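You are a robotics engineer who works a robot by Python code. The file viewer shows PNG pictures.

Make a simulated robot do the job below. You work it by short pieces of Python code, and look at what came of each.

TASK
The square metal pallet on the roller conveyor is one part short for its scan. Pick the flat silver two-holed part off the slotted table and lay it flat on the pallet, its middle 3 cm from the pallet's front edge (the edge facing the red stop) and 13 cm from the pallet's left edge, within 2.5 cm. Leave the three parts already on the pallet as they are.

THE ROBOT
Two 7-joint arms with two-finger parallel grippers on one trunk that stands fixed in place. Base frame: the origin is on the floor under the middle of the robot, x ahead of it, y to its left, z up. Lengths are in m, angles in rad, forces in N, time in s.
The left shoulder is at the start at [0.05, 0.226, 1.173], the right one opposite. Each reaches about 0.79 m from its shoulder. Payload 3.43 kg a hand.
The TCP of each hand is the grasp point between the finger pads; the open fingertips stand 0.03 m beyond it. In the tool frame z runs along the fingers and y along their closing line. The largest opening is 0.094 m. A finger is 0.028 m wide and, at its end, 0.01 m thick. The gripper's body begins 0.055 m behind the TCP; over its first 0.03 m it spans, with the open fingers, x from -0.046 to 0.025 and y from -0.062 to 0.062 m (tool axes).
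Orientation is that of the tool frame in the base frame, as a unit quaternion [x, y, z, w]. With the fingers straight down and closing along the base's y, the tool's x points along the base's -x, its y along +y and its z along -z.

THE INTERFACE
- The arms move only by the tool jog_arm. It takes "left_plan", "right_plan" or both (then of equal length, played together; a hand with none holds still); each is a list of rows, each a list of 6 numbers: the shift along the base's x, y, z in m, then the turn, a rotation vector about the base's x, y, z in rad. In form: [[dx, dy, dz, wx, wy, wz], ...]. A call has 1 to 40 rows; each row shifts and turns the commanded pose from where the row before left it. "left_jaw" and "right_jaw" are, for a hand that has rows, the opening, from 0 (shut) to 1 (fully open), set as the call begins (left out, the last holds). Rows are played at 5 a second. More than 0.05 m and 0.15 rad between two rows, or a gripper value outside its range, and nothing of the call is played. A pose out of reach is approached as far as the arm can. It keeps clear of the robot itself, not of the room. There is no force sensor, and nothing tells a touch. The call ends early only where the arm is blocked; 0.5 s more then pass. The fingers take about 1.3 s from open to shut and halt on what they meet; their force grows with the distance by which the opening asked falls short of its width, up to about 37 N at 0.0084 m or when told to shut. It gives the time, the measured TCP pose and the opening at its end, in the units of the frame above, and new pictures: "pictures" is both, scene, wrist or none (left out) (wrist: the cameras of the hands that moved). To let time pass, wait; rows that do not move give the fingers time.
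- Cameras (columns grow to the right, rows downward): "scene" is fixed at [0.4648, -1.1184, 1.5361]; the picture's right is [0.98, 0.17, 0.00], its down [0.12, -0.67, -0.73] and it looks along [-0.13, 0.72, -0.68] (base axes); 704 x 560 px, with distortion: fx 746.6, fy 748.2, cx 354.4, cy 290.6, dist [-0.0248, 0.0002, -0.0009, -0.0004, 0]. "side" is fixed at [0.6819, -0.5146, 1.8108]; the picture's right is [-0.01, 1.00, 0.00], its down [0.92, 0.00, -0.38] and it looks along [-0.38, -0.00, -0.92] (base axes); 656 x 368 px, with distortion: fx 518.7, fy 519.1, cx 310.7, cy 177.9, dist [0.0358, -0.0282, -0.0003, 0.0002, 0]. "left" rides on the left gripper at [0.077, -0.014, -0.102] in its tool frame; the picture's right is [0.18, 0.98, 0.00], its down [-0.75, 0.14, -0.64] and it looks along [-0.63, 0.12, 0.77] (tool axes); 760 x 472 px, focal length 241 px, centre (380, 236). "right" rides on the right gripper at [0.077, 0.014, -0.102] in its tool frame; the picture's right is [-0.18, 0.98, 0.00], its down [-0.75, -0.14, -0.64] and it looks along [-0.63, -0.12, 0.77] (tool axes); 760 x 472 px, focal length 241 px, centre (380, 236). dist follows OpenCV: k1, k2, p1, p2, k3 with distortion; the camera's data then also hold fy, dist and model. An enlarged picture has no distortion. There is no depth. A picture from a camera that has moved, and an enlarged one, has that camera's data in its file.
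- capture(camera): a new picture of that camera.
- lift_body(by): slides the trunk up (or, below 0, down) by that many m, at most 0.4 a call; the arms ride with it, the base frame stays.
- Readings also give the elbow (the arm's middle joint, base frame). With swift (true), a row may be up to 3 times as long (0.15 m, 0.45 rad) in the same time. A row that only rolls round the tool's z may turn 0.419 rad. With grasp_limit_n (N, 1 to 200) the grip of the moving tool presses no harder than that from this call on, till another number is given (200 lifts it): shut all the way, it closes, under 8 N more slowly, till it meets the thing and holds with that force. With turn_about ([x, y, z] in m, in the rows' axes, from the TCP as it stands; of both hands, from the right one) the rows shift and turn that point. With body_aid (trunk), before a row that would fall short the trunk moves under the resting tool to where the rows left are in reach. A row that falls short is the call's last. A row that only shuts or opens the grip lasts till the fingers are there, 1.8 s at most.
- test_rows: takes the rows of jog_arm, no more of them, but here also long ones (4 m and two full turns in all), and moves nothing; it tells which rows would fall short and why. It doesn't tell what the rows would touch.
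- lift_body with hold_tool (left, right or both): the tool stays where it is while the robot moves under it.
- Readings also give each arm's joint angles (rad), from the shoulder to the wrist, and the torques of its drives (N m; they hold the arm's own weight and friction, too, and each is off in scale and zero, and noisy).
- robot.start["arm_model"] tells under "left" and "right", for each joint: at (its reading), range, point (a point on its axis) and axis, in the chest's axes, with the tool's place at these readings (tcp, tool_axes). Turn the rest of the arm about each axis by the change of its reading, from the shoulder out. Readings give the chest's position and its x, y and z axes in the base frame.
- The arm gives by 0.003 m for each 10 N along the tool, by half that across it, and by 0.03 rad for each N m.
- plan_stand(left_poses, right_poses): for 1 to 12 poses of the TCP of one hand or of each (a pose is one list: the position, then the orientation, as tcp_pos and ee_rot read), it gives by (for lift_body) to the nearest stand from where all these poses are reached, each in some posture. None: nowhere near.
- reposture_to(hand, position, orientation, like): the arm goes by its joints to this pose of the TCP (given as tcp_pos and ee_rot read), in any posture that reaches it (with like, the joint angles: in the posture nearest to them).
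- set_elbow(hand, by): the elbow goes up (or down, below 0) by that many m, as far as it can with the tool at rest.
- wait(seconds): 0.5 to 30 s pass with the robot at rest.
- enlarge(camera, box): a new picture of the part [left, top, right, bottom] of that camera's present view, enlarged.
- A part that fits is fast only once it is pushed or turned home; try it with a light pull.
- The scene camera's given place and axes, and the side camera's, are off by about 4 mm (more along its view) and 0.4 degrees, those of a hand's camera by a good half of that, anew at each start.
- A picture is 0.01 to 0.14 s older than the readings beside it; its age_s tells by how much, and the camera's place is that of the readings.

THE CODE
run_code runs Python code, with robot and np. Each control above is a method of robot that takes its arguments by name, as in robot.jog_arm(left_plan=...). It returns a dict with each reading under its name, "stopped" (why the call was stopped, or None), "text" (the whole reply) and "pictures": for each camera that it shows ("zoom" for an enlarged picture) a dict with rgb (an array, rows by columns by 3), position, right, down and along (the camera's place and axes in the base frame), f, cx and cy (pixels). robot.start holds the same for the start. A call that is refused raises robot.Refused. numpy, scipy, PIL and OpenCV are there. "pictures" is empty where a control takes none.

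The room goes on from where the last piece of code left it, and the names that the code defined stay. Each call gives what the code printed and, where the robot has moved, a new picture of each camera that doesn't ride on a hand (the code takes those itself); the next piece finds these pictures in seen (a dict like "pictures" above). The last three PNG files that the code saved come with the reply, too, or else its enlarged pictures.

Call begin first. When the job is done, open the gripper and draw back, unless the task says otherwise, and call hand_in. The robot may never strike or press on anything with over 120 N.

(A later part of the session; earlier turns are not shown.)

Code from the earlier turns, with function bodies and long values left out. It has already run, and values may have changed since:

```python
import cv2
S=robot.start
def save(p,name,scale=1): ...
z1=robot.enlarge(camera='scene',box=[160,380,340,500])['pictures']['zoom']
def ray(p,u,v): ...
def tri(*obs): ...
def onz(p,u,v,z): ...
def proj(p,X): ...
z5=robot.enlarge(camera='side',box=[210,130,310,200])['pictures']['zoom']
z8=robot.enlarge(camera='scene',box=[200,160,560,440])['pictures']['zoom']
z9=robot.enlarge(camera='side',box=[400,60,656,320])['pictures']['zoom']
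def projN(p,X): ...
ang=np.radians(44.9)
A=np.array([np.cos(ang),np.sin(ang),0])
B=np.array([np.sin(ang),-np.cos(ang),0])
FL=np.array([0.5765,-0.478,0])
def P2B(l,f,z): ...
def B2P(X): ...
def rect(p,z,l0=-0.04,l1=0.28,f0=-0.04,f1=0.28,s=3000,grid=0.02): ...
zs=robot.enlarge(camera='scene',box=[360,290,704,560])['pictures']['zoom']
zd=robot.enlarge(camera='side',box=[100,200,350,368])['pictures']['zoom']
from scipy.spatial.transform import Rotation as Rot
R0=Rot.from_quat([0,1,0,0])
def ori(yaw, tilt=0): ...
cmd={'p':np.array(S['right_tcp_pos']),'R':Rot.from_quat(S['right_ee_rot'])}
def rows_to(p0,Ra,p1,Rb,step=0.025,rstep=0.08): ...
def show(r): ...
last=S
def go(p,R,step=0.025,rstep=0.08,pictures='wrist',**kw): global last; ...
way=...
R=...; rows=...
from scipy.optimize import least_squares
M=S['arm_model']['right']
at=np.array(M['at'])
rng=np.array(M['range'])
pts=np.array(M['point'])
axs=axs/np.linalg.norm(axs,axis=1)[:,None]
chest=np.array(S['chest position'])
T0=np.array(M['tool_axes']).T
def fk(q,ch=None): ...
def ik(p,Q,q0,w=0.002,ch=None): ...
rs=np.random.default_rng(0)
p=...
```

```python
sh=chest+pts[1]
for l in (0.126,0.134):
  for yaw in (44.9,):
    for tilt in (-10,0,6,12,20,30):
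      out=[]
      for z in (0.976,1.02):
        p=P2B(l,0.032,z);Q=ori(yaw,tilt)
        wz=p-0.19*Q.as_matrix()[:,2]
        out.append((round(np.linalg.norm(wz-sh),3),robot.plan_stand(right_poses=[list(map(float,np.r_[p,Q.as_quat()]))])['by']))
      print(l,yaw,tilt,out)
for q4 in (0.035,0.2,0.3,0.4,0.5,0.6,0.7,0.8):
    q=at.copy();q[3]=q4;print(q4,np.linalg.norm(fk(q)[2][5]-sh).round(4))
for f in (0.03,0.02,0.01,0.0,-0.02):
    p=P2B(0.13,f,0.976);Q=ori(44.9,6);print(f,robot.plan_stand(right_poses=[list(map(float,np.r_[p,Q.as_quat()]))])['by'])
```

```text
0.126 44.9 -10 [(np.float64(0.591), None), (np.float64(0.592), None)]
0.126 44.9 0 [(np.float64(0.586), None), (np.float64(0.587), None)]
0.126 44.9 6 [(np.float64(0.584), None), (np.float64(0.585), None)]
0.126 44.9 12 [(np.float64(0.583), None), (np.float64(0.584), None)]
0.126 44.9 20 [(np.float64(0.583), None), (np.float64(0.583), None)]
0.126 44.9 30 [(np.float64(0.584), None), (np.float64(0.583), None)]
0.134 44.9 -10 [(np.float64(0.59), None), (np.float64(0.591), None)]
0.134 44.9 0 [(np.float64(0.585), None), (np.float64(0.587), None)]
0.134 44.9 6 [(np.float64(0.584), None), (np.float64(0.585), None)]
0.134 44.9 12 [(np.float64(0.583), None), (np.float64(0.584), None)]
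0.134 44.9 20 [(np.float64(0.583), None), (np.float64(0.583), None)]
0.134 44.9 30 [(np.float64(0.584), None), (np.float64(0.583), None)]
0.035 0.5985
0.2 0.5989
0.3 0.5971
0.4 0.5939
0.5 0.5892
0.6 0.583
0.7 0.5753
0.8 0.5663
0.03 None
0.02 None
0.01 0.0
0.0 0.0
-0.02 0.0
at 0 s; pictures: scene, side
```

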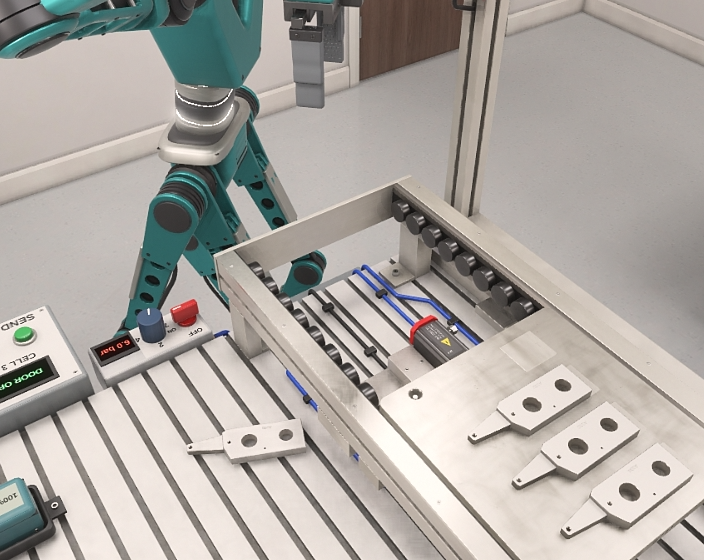

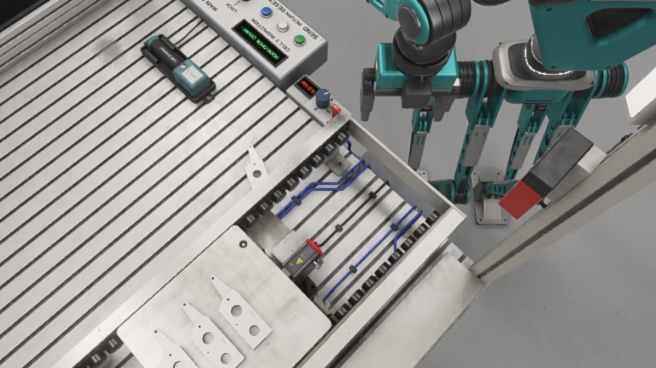

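```python
def test(wps,p=None,R=None):
    rows=[];p=cmd['p'] if p is None else p;R=cmd['R'] if R is None else R
    for q,Q in wps:
        rows+=rows_to(p,R,q,Q,1,1);p,R=np.array(q),Q
    r=robot.test_rows(right_plan=rows);return r['text']
for f in (0.0,0.01,0.02,0.03,0.04,0.05):
    p=P2B(0.13,f,0.976);Q=ori(-90,0)
    print(f,round(np.linalg.norm(p+[0,0,0.19]-sh),3),test([(cmd['p'],Q),(p+[0,0,0.04],Q),(p,Q)]))
```

```text
0.0 0.554 every row is in reach
0.01 0.564 every row is in reach
0.02 0.574 every row is in reach
0.03 0.584 right hand would fall short: row 4 (row 4: joint 1 at its end (1 is at the shoulder); short by 0.018 m and 0.0 rad; another posture of the arm reaches the last pose; with body_aid the robot looks for a place from which the rows are in reach)
0.04 0.594 right hand would fall short: row 3, 4 (row 3: joint 1 at its end (1 is at the shoulder); short by 0.011 m and 0.0 rad; another posture of the arm reaches the last pose; with body_aid the robot looks for a place from which the rows are in reach)
0.05 0.604 right hand would fall short: row 3, 4 (row 3: joint 1 at its end (1 is at the shoulder); short by 0.02 m and 0.0 rad; no clear posture reaches the last pose from here; it does with the tool turned by [-0.192, -0.192, 0.0] rad about the base axes; with body_aid the robot looks for a place from which the rows are in reach)
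at 0 s; pictures: scene, side
```

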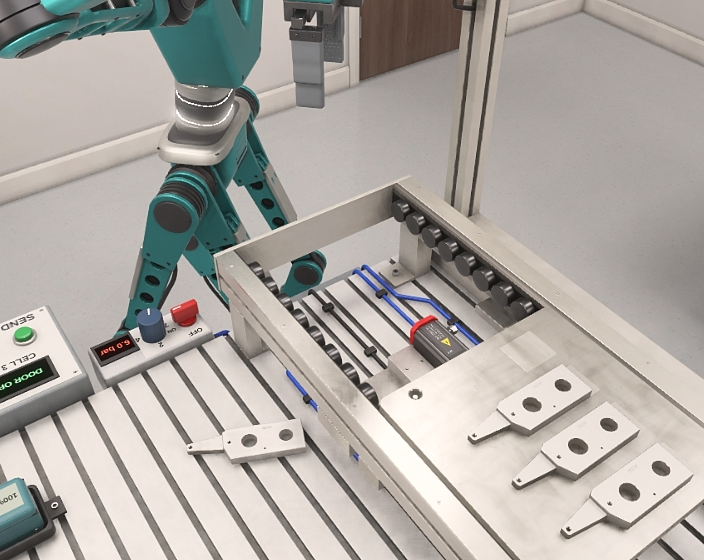

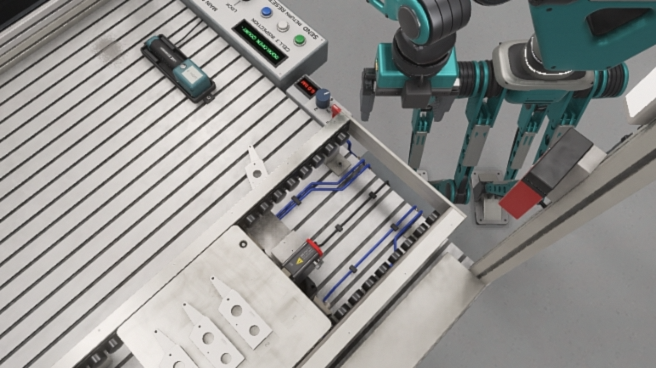

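```python
Lc=S['pictures']['left'];Rc=S['pictures']['right']
print('rail corner',tri((z8,620/1.5,60/1.5),(z9,573/1.5,336/1.5)))
print('post foot',tri((z8,822/1.5,167/1.5),(z9,614/1.5,483/1.5)),tri((z8,786/1.5,180/1.5),(z9,598/1.5,468/1.5)))
print('red box',tri((Lc,104/1.5,378/1.5),(z9,682/1.5,342/1.5)),tri((Rc,970/1.5,527/1.5),(z9,642/1.5,307/1.5)),tri((Lc,104/1.5,378/1.5),(z9,733/1.5,294/1.5)))
print(test([((0.25,-0.55,1.18),ori(-60,0))]))
r=go((0.25,-0.55,1.18),ori(-60,0))
save(r['pictures']['right'],'r.png',1.5);P1=r['pictures']['right']
```

```text
rail corner (array([ 0.3913, -0.243 ,  0.942 ]), [0.0002, 0.0002])
post foot (array([ 0.4944, -0.1962,  0.8572]), [0.0005, 0.0005]) (array([ 0.4788, -0.2064,  0.8534]), [0.0015, 0.0015])
red box (array([ 0.4709, -0.2592,  1.1847]), [0.0061, 0.0061]) (array([ 0.4378, -0.2479,  1.1911]), [0.0317, 0.0317]) (array([ 0.448 , -0.2321,  1.2023]), [0.0053, 0.0053])
every row is in reach
t 3.3 stopped None pos [0.2503, -0.55, 1.1804] rot [-6.016e+01  1.600e-01  4.000e-02] w 0.0941
  q [0.651, 2.142, -0.483, 1.679, -1.093, 1.752, -2.253] tau [1.88, 8.11, 6.45, -2.13, 0.01, 0.06, -0.02] elbow [-0.0291, -0.4857, 1.3106] chest [0.0001, -0.0002, 1.1733]
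at 3 s; pictures: scene, side, r.png
```

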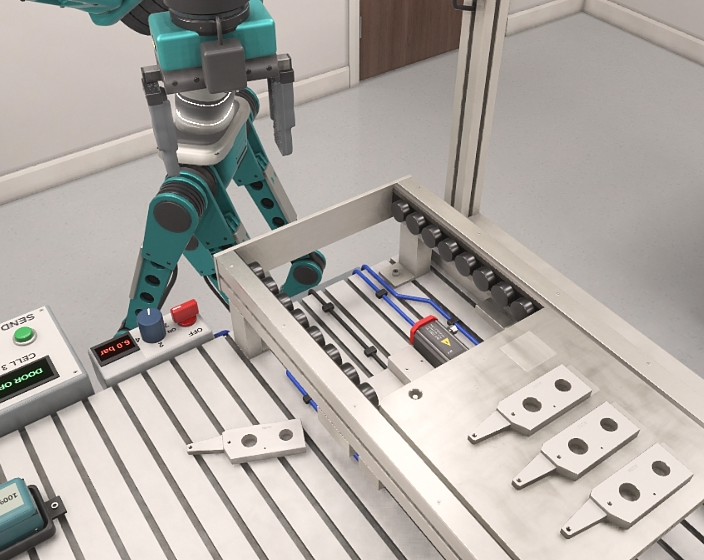

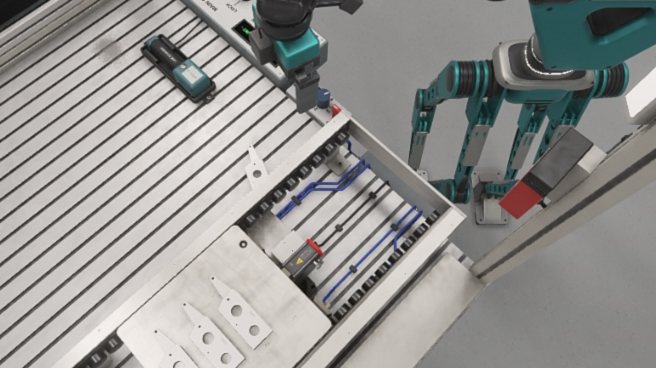

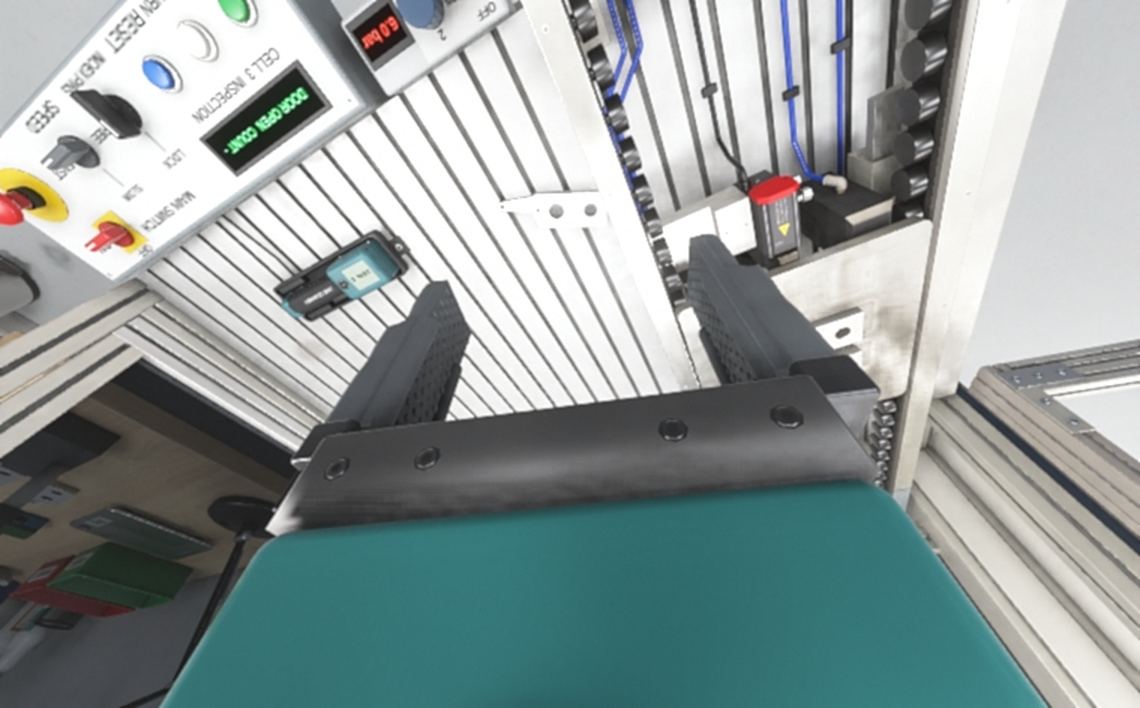

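```python
np.set_printoptions(suppress=True,linewidth=200)
qn=np.array(last['right_joint angles'])
print(fk(qn)[0],fk(qn)[2][3])
# chain backwards from place pose
q=np.array([1.9,0.6,2.0,0.58,1.0,1.4,1.4])
chain=[(P2B(0.127,0.032,0.976),ori(44.9,6)),(P2B(0.127,0.032,1.03),ori(44.9,6)),((0.38,-0.61,1.04),ori(33,6)),((0.25,-0.63,1.04),ori(20.8,6)),((0.253,-0.628,0.834),ori(20.8,6)),((0.25,-0.63,1.04),ori(20.8,6)),((0.27,-0.60,1.15),ori(20.8,6))]
for p,Q in chain:
    q,e=ik(np.array(p),Q,q);print(np.round(p,3),q.round(2),round(e,4),fk(q)[2][3].round(3))
qt=q.copy()
for s in np.linspace(0,1,11):
    qq=qn+(qt-qn)*s;a,R,J=fk(qq);print(round(s,1),a.round(3),R[:,2].round(2),J[3].round(3),J[5].round(3))
```

```text
[ 0.25035828 -0.54968066  1.17998415] [-0.03024864 -0.48590682  1.30860714]
[ 0.509 -0.59   0.976] [1.75 0.47 2.13 0.58 1.05 1.4  1.4 ] 0.0 [ 0.311 -0.378  1.21 ]
[ 0.509 -0.59   1.03 ] [1.84 0.47 2.08 0.55 1.01 1.49 1.42] 0.0 [ 0.306 -0.379  1.235]
[ 0.38 -0.61  1.04] [2.08 0.34 1.93 1.26 1.02 1.32 1.14] 0.0 [ 0.299 -0.343  1.303]
[ 0.25 -0.63  1.04] [2.2  0.41 1.77 1.56 1.04 1.24 0.97] 0.0 [ 0.273 -0.363  1.33 ]
[ 0.253 -0.628  0.834] [1.82 0.64 2.23 1.45 1.29 0.88 0.84] 0.0 [ 0.281 -0.42   1.219]
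[ 0.25 -0.63  1.04] [2.17 0.4  1.75 1.56 1.07 1.26 0.95] 0.0 [ 0.277 -0.362  1.324]
[ 0.27 -0.6   1.15] [2.29 0.23 1.59 1.51 0.95 1.49 1.08] 0.0 [ 0.27  -0.314  1.364]
0.0 [ 0.25 -0.55  1.18] [-0.  0. -1.] [-0.03  -0.486  1.309] [ 0.251 -0.55   1.37 ]
0.1 [ 0.301 -0.474  1.246] [ 0.34  0.31 -0.89] [-0.015 -0.509  1.261] [ 0.236 -0.533  1.415]
0.2 [ 0.289 -0.406  1.339] [ 0.49  0.63 -0.6 ] [ 0.015 -0.524  1.221] [ 0.196 -0.526  1.454]
0.3 [ 0.216 -0.365  1.422] [ 0.39  0.88 -0.28] [ 0.057 -0.529  1.192] [ 0.141 -0.532  1.475]
0.4 [ 0.103 -0.363  1.462] [ 0.1   0.99 -0.04] [ 0.105 -0.525  1.178] [ 0.084 -0.552  1.471]
0.5 [-0.011 -0.398  1.443] [-0.28  0.96  0.  ] [ 0.156 -0.511  1.18 ] [ 0.043 -0.581  1.443]
0.6 [-0.083 -0.463  1.371] [-0.59  0.79 -0.15] [ 0.203 -0.488  1.197] [ 0.029 -0.613  1.4  ]
0.7 [-0.086 -0.537  1.272] [-0.72  0.54 -0.44] [ 0.242 -0.455  1.229] [ 0.05  -0.64   1.355]
0.8 [-0.013 -0.597  1.183] [-0.6   0.29 -0.74] [ 0.268 -0.415  1.271] [ 0.101 -0.652  1.324]
0.9 [ 0.117 -0.623  1.137] [-0.3   0.11 -0.95] [ 0.278 -0.367  1.318] [ 0.174 -0.643  1.317]
1.0 [ 0.27 -0.6   1.15] [ 0.1   0.04 -0.99] [ 0.27  -0.314  1.364] [ 0.251 -0.607  1.339]
at 3 s; pictures: none, as the robot has not moved
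```

```python
q=np.array([1.6,0.95,-1.7,0.58,-1.4,1.5,1.85])
def ikj1(p,Q,q0,j1):
    def f(q):
        a,R,_=fk(q);return np.r_[a-p,0.3*(Rot.from_matrix(R)*Q.inv()).as_rotvec(),0.05*(q[0]-j1),0.0005*(q-q0)]
    s=least_squares(f,np.clip(q0,rng[:,0]+0.03,rng[:,1]-0.03),bounds=(rng[:,0]+0.02,rng[:,1]-0.02))
    return s.x,np.linalg.norm(s.fun[:6])
for j1 in (1.3,1.57,1.8):
  q=np.array([1.6,0.95,-1.7,0.58,-1.4,1.5,1.85])
  for p,Q in chain:
    q,e=ikj1(np.array(p),Q,q,j1);print(np.round(p,3),q.round(2),round(e,4),fk(q)[2][3].round(3))
  print()
print(test([(cmd['p'],ori(-150,0)),(cmd['p'],ori(-240,0)),((0.27,-0.6,1.15),ori(-240,0)),((0.27,-0.6,1.15),ori(-339.2,0)),((0.253,-0.628,1.04),ori(20.8,6)),((0.253,-0.628,0.834),ori(20.8,6))]))
```

```text
[ 0.509 -0.59   0.976] [ 1.3   0.94 -0.83  0.58 -1.99  1.67  1.92] 0.0 [ 0.239 -0.461  1.135]
[ 0.509 -0.59   1.03 ] [ 1.31  0.75 -0.05  0.56 -2.79  1.91  1.76] 0.0003 [ 0.271 -0.432  1.135]
[ 0.38 -0.61  1.04] [ 1.3   1.5  -1.08  1.26 -1.58  1.7   2.32] 0.0 [ 0.09  -0.527  1.172]
[ 0.25 -0.63  1.04] [ 1.3   1.94 -1.24  1.56 -1.41  1.57  2.42] 0.0 [-0.036 -0.516  1.204]
[ 0.253 -0.628  0.834] [ 1.3   1.77 -1.89  1.45 -1.34  0.93  2.36] 0.0 [ 0.009 -0.527  1.179]
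[ 0.25 -0.63  1.04] [ 1.3   1.94 -1.24  1.56 -1.41  1.57  2.42] 0.0 [-0.036 -0.516  1.204]
[ 0.27 -0.6   1.15] [ 1.3   1.79 -0.82  1.51 -1.47  1.97  2.56] 0.0 [ 0.005 -0.525  1.2  ]

[ 0.509 -0.59   0.976] [ 1.57  0.99 -1.62  0.58 -1.43  1.5   1.94] 0.0 [ 0.234 -0.469  1.172]
[ 0.509 -0.59   1.03 ] [ 1.57  0.97 -1.28  0.55 -1.72  1.69  1.94] 0.0 [ 0.239 -0.465  1.179]
[ 0.38 -0.61  1.04] [ 1.57  1.51 -1.38  1.26 -1.55  1.68  2.32] 0.0 [ 0.089 -0.527  1.177]
[ 0.25 -0.63  1.04] [ 1.57  1.91 -1.39  1.56 -1.5   1.67  2.43] 0.0 [-0.033 -0.518  1.177]
[ 0.253 -0.628  0.834] [ 1.57  1.79 -2.08  1.45 -1.42  0.99  2.38] 0.0 [-0.    -0.525  1.164]
[ 0.25 -0.63  1.04] [ 1.57  1.91 -1.39  1.56 -1.5   1.67  2.43] 0.0 [-0.033 -0.518  1.177]
[ 0.27 -0.6   1.15] [ 1.47  1.78 -0.95  1.53 -1.5   1.99  2.57] 0.0055 [ 0.005 -0.526  1.19 ]

[ 0.509 -0.59   0.976] [ 1.8   0.94 -2.3   0.58 -0.94  1.37  1.89] 0.0 [ 0.24  -0.461  1.204]
[ 0.509 -0.59   1.03 ] [ 1.8   0.96 -1.94  0.55 -1.25  1.55  1.93] 0.0 [ 0.236 -0.464  1.209]
[ 0.38 -0.61  1.04] [ 1.8   1.51 -1.63  1.26 -1.53  1.67  2.32] 0.0 [ 0.088 -0.527  1.181]
[ 0.25 -0.63  1.04] [ 1.8   1.9  -1.53  1.56 -1.58  1.75  2.44] 0.0 [-0.028 -0.519  1.156]
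[ 0.253 -0.628  0.834] [ 1.8   1.83 -2.22  1.45 -1.5   1.06  2.38] 0.0 [-0.008 -0.523  1.147]
[ 0.25 -0.63  1.04] [ 1.8   1.9  -1.53  1.56 -1.58  1.75  2.44] 0.0 [-0.028 -0.519  1.156]
[ 0.27 -0.6   1.15] [ 1.59  1.78 -1.06  1.55 -1.52  1.99  2.57] 0.0112 [ 0.005 -0.526  1.182]

every row is in reach
at 3 s; pictures: scene, side
```

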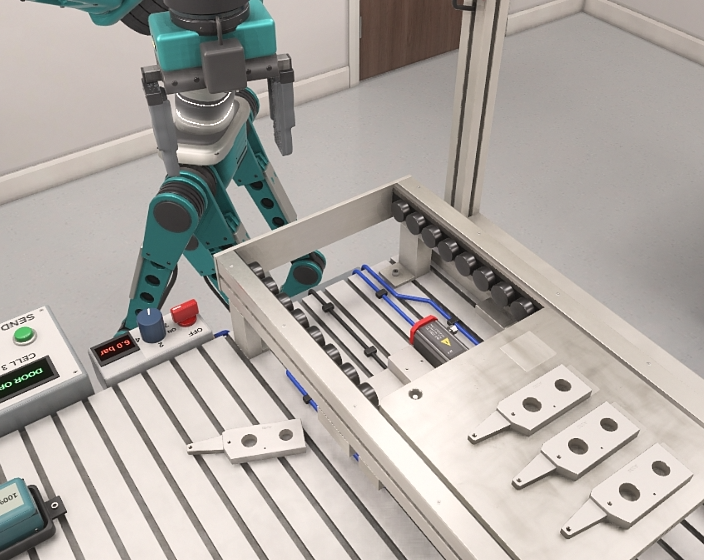

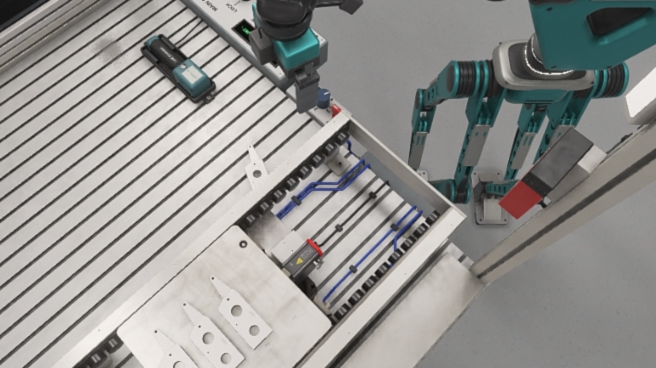

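```python
r=go((0.25,-0.60,1.13),ori(-150,0),rstep=0.12)
Pa=r['pictures']['right']
r=go((0.25,-0.62,1.10),ori(-240,0),rstep=0.12)
Pb=r['pictures']['right']
r=go((0.24,-0.633,1.05),ori(-339.2,0),rstep=0.12)
P2=r['pictures']['right']
save(Pa,'a.png',1.3);save(Pb,'b.png',1.3);save(P2,'r.png',1.5)
```

```text
t 6.5 stopped None pos [0.2498, -0.5985, 1.1301] rot [-150.34   -0.05   -0.25] w 0.0941
  q [0.442, 2.248, -0.682, 1.576, -0.962, 1.459, -0.923] tau [2.56, 10.57, 5.88, -3.24, -0.03, -0.04, -0.04] elbow [-0.0106, -0.4692, 1.3423] chest [-0.0005, 0.0006, 1.1722]
t 9.7 stopped None pos [0.25, -0.6185, 1.0991] rot [119.59  -0.26   0.02] w 0.0941
  q [0.19, 2.356, -0.799, 1.541, -0.721, 1.22, 0.454] tau [3.26, 10.55, 4.63, -3.78, -0.01, 0.03, -0.06] elbow [0.025, -0.4521, 1.3792] chest [-0.0001, -0.0009, 1.1729]
t 13.2 stopped None pos [0.2392, -0.6324, 1.0497] rot [20.51 -0.02  0.11] w 0.0941
  q [-0.082, 2.428, -0.944, 1.553, -0.391, 0.974, 1.925] tau [4.12, 10.68, 2.31, -4.28, -0.03, 0.0, -0.04] elbow [0.0806, -0.4368, 1.3882] chest [0.0011, -0.0003, 1.1735]
at 13 s; pictures: scene, side, a.png, b.png, r.png
```

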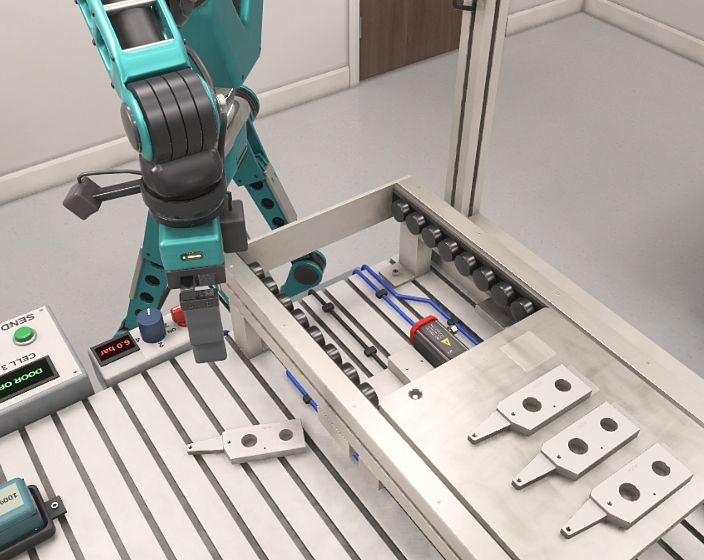

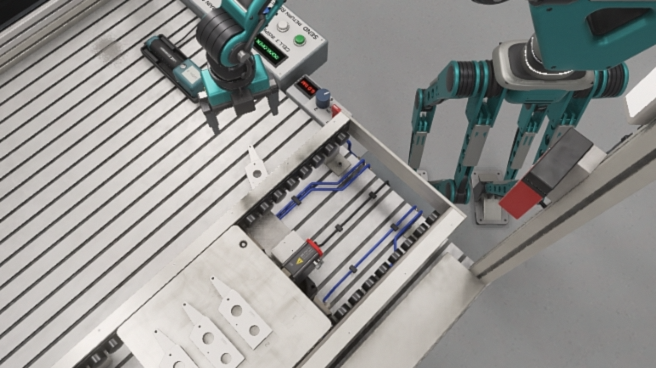

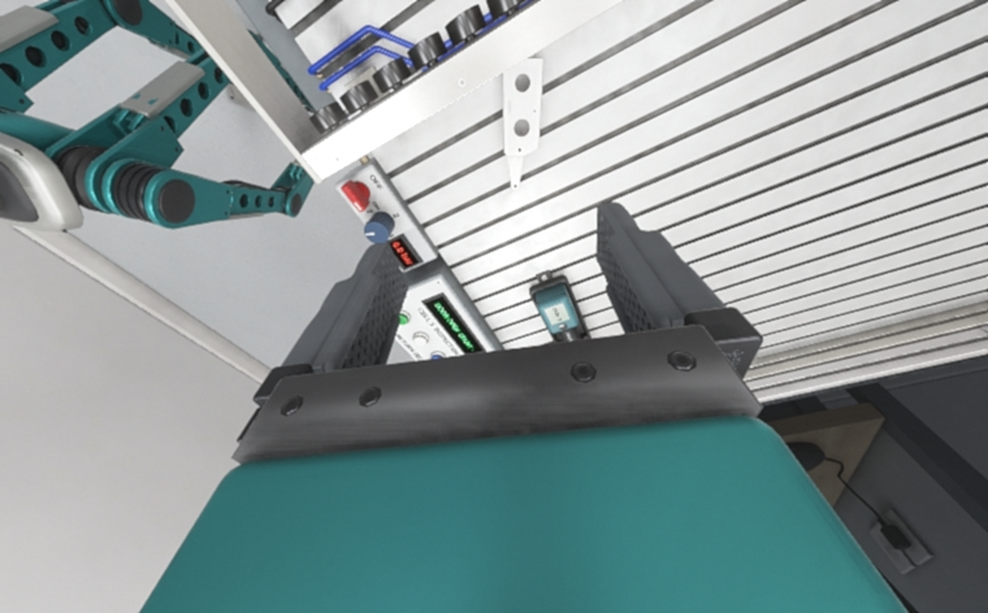

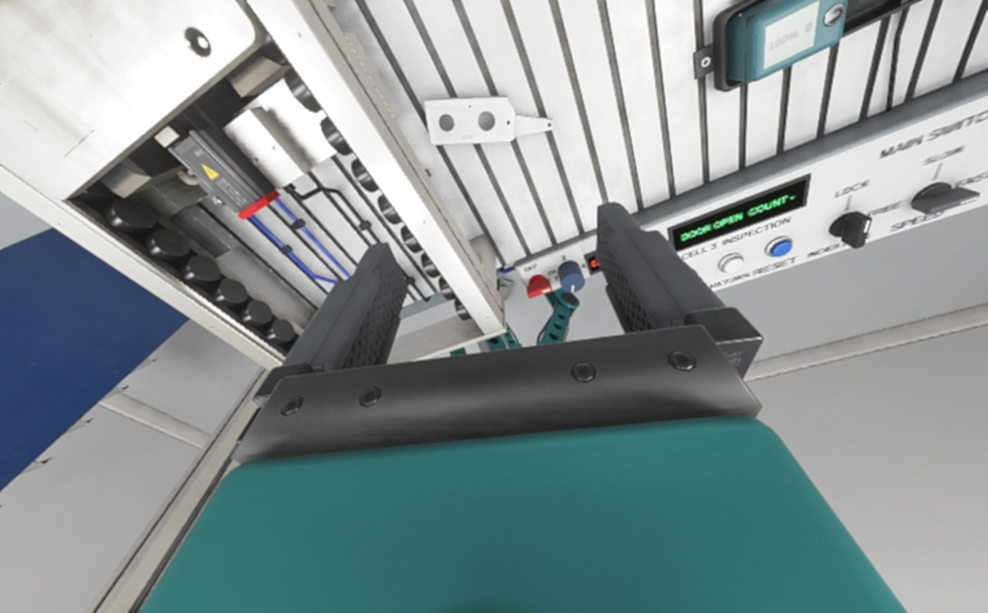

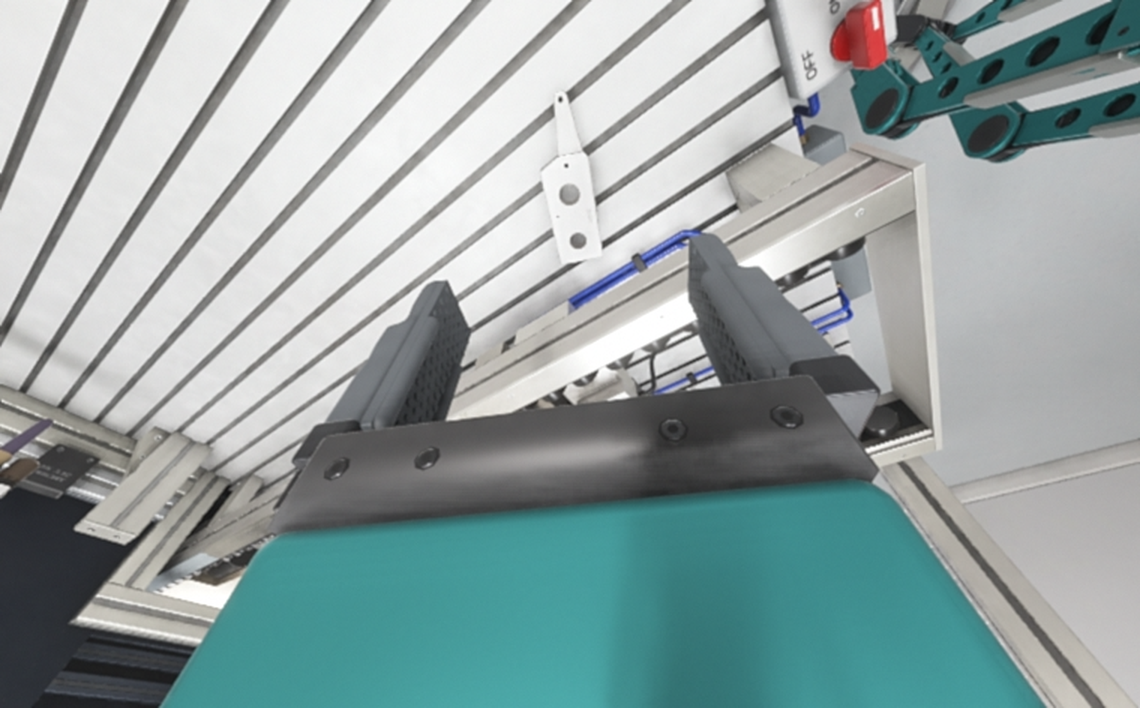

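```python
w1=robot.enlarge(camera='right',box=[310,50,450,190])['pictures']['zoom'];save(w1,'w1.png',1.5)
print(w1['rgb'].shape)
r=robot.set_elbow(hand='right',by=-0.2);show(r)
PL=P2B(0.127,0.032,0.976)
def full(p=None):
    return test([((0.25,-0.63,1.03),ori(20.8,6)),(PL+[0,0,0.05],ori(44.9,6)),(PL,ori(44.9,6))])
print(full())
```

```text
(472, 760, 3)
t 15.8 stopped None pos [0.2391, -0.6323, 1.0494] rot [20.73 -0.02  0.11] w 0.0941
  q [1.381, 1.902, -1.25, 1.555, -1.51, 1.714, 2.445] tau [1.92, 2.53, 7.11, 0.33, 0.06, 0.02, -0.03] elbow [-0.0278, -0.5205, 1.198] chest [-0.0008, 0.0003, 1.174]
every row is in reach
at 16 s; pictures: scene, side, w1.png
```

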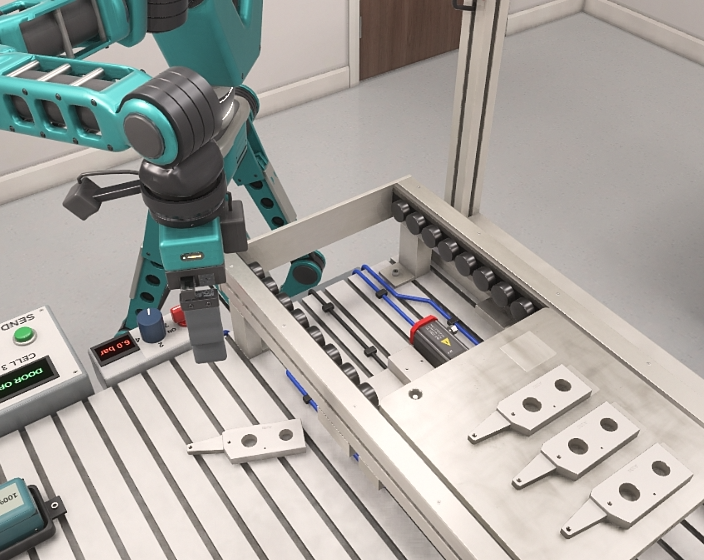

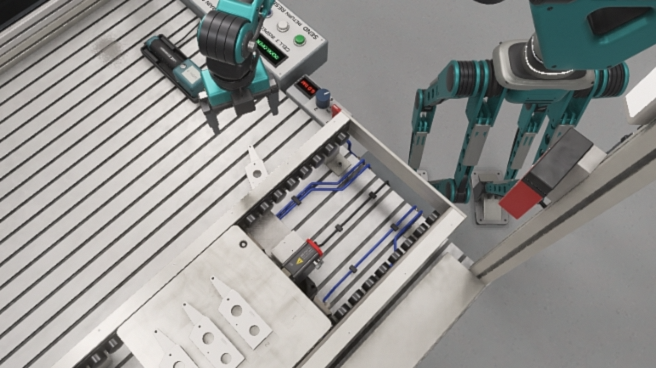

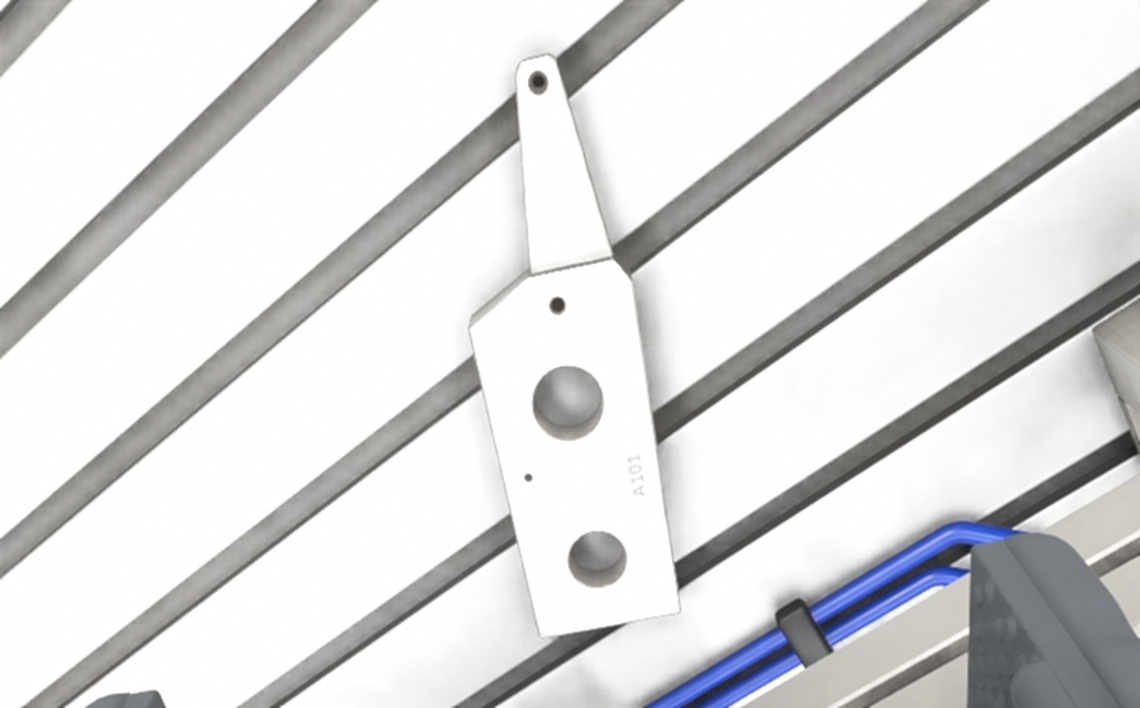

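```python
o_w=(w1,568/1.5,403/1.5);o_a=(Pa,521/1.3,127/1.3);o_b=(Pb,486/1.3,120/1.3);o_1=(P1,556/1.5,211/1.5);o_s=(Rc,347/1.5,142/1.5)
print('hand only',tri(o_w,o_a,o_b,o_1,o_s))
print('w+scene',tri(o_w,(z1,349.5,282)),'w+side',tri(o_w,(z5,468/1.5,349.5/1.5)))
print('all',tri(o_w,o_a,o_b,o_1,o_s,(z1,349.5,282),(z5,468/1.5,349.5/1.5)))
for z in (0.811,0.814):
    c=[onz(w1,u/1.5,v/1.5,z) for u,v in [(470,328),(541,637),(632,278),(680,611),(568,403),(597,559)]]
    print(c)
    for i,j in [(0,1),(2,3),(4,5),(1,3)]:
        d=c[j]-c[i];print(np.degrees(np.arctan2(d[1],d[0])).round(2),np.linalg.norm(d).round(4))
# thickness from scene zoom: near corner top and bottom
t=onz(z1,279,352,0.8135)
for h in (0.010,0.011,0.012,0.013): print(h,proj(z1,t-[0,0,h]))
r=go((0.238,-0.634,0.93),ori(20.8,6),step=0.02,right_jaw=0.75)
w2=robot.enlarge(camera='right',box=[280,40,480,240])['pictures']['zoom'];save(w2,'w2.png',1.5)
```

```text
hand only (array([ 0.2605, -0.6297,  0.8137]), [0.0016, 0.0035, 0.0031, 0.0027, 0.0047])
w+scene (array([ 0.2561, -0.6301,  0.8202]), [0.0021, 0.0021]) w+side (array([ 0.2587, -0.6285,  0.8164]), [0.0001, 0.0001])
all (array([ 0.2593, -0.6293,  0.8169]), [0.001, 0.0049, 0.0047, 0.0026, 0.0032, 0.0054, 0.001])
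[array([ 0.2466, -0.6563,  0.811 ]), array([ 0.3281, -0.6246,  0.811 ]), array([ 0.228 , -0.6176,  0.811 ]), array([ 0.3126, -0.5852,  0.811 ]), array([ 0.2603, -0.6283,  0.811 ]), array([ 0.3012, -0.6126,  0.811 ])]
21.25 0.0874
20.96 0.0906
21.0 0.0438
111.47 0.0423
[array([ 0.2458, -0.6562,  0.814 ]), array([ 0.3266, -0.6248,  0.814 ]), array([ 0.2275, -0.6179,  0.814 ]), array([ 0.3113, -0.5857,  0.814 ]), array([ 0.2594, -0.6284,  0.814 ]), array([ 0.3   , -0.6128,  0.814 ])]
21.24 0.0867
21.02 0.0898
21.02 0.0435
111.37 0.042
0.01 [282.74603064 371.51782524]
0.011 [283.12273598 373.45799479]
0.012 [283.49884722 375.39510457]
0.013 [283.87436579 377.32916182]
t 17.7 stopped None pos [0.2373, -0.6323, 0.9302] rot [20.66 -5.85  0.1 ] w 0.071
  q [1.372, 1.939, -1.632, 1.573, -1.424, 1.25, 2.381] tau [1.47, 2.11, 6.7, -0.44, -0.02, -0.02, 0.01] elbow [-0.0371, -0.5155, 1.1925] chest [-0.0002, 0.0002, 1.1716]
at 18 s; pictures: scene, side, w2.png
```

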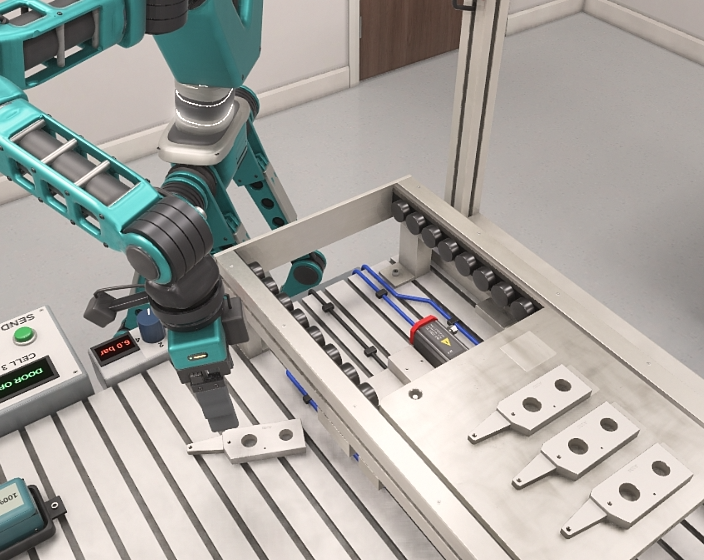

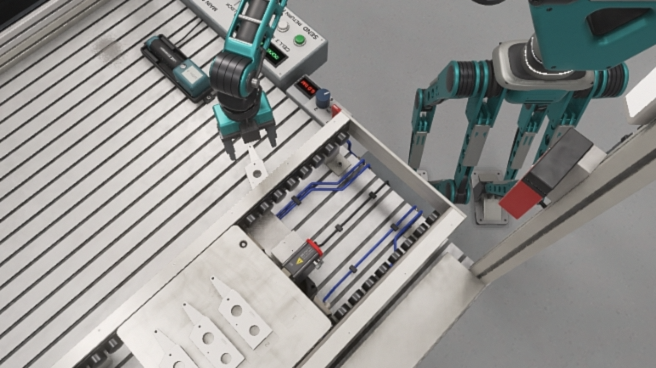

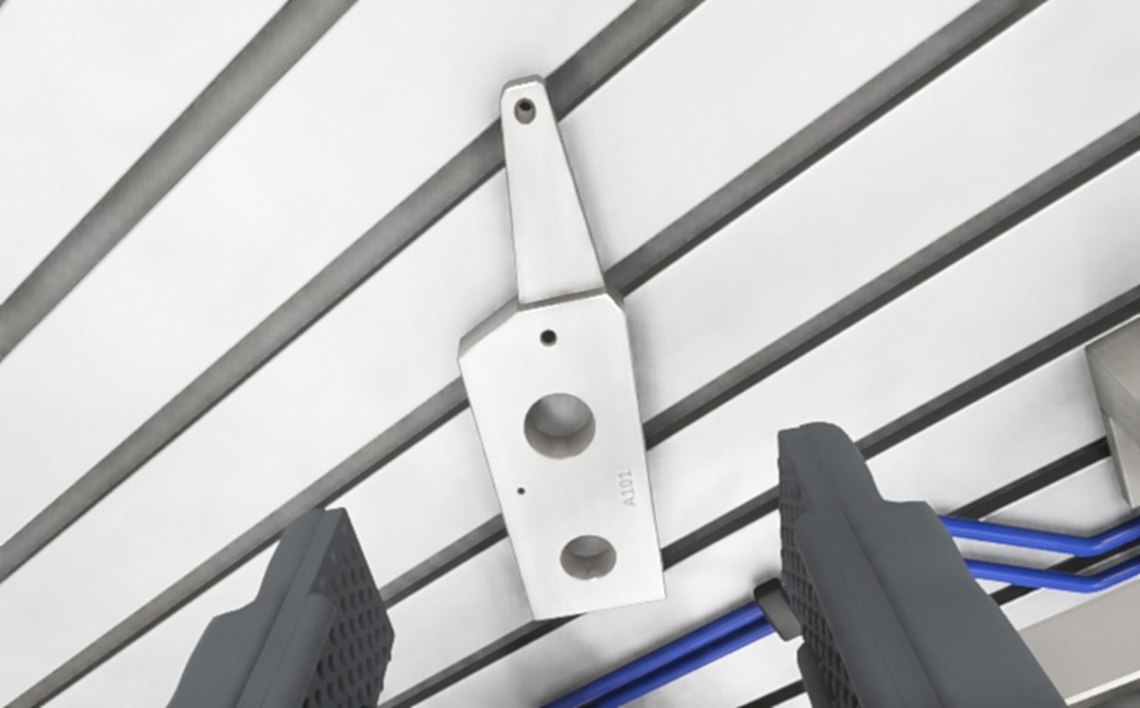

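```python
f1=[(470,328),(541,637),(632,278),(680,611),(557.5,305),(528.5,478)]
f2=[(459,362),(535,620),(625,313),(666,598),(548,337.5),(521,491)]
for z in (0.808,0.811,0.814,0.817,0.82):
    a=np.array([onz(w1,u/1.5,v/1.5,z) for u,v in f1]);b=np.array([onz(w2,u/1.5,v/1.5,z) for u,v in f2])
    print(z,(a-b).mean(0).round(4),np.sqrt(((a-a.mean(0))**2).sum()).round(4),np.sqrt(((b-b.mean(0))**2).sum()).round(4),onz(w2,560/1.5,425/1.5,z),np.linalg.norm(b[1]-b[3]).round(4))
a=robot.enlarge(camera='side',box=[200,70,330,200])['pictures']['zoom'];save(a,'a.png',1.5)
b=robot.enlarge(camera='scene',box=[120,250,340,480])['pictures']['zoom'];save(b,'b.png',1.5)
print(B2P(np.array(last['right_tcp_pos'])))
```

```text
0.808 [-0.0049 -0.0014  0.    ] 0.1081 0.1106 [ 0.2651 -0.6267  0.808 ] 0.044
0.811 [-0.0041 -0.0013  0.    ] 0.1072 0.1091 [ 0.2635 -0.627   0.811 ] 0.0433
0.814 [-0.0033 -0.0011  0.    ] 0.1063 0.1076 [ 0.2619 -0.6273  0.814 ] 0.0427
0.817 [-0.0025 -0.001   0.    ] 0.1053 0.1061 [ 0.2604 -0.6276  0.817 ] 0.0422
0.82 [-0.0017 -0.0008  0.    ] 0.1044 0.1045 [ 0.2588 -0.6279  0.82  ] 0.0415
[ 0.3492 -0.1301  0.9302]
at 18 s; pictures: a.png, b.png
```

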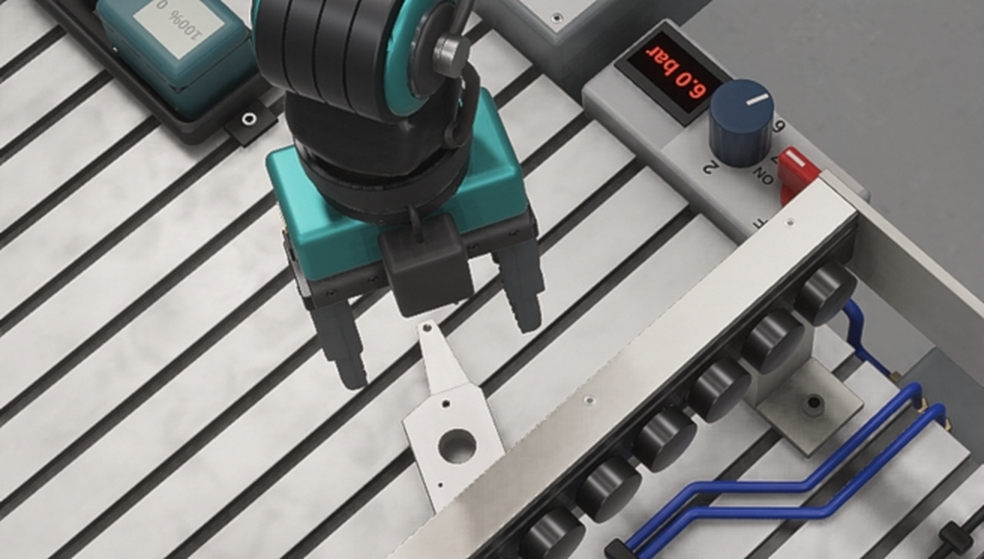

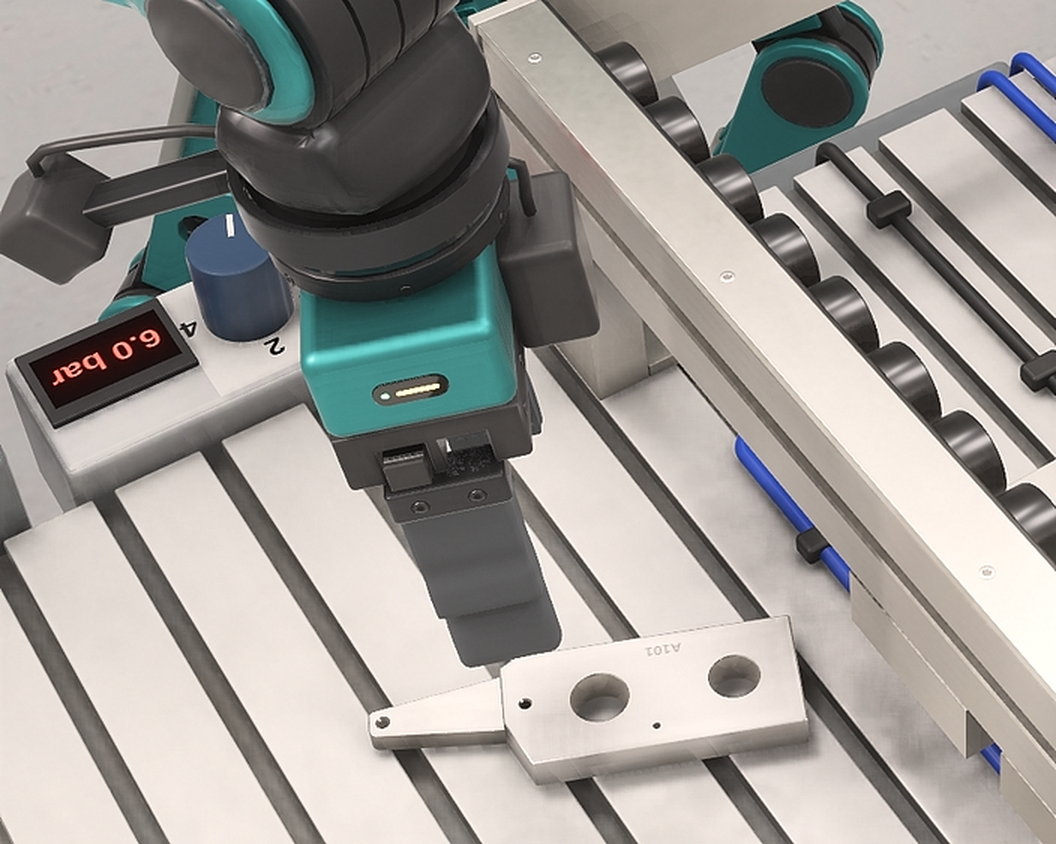

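```python
G=ori(21.1,6);tz=G.as_matrix()[:,2]
GP=np.array([0.2555,-0.6297,0.838])
r=go(GP-tz*0.03,G,step=0.012)
w3=robot.enlarge(camera='right',box=[260,80,500,300])['pictures']['zoom'];save(w3,'w3.png',1.5)
a=robot.enlarge(camera='side',box=[210,110,310,200])['pictures']['zoom'];save(a,'a.png',1.5)
b=robot.enlarge(camera='scene',box=[160,330,340,480])['pictures']['zoom'];save(b,'b.png',1.5)
```

```text
t 19.3 stopped None pos [0.2506, -0.6288, 0.8671] rot [21.33 -5.73  0.09] w 0.071
  q [1.316, 1.827, -1.782, 1.496, -1.384, 1.049, 2.372] tau [2.21, 3.06, 5.95, -0.32, 0.03, -0.17, -0.03] elbow [-0.006, -0.5243, 1.1839] chest [-0.0001, -0.0, 1.1713]
at 19 s; pictures: scene, side, w3.png, a.png, b.png
```

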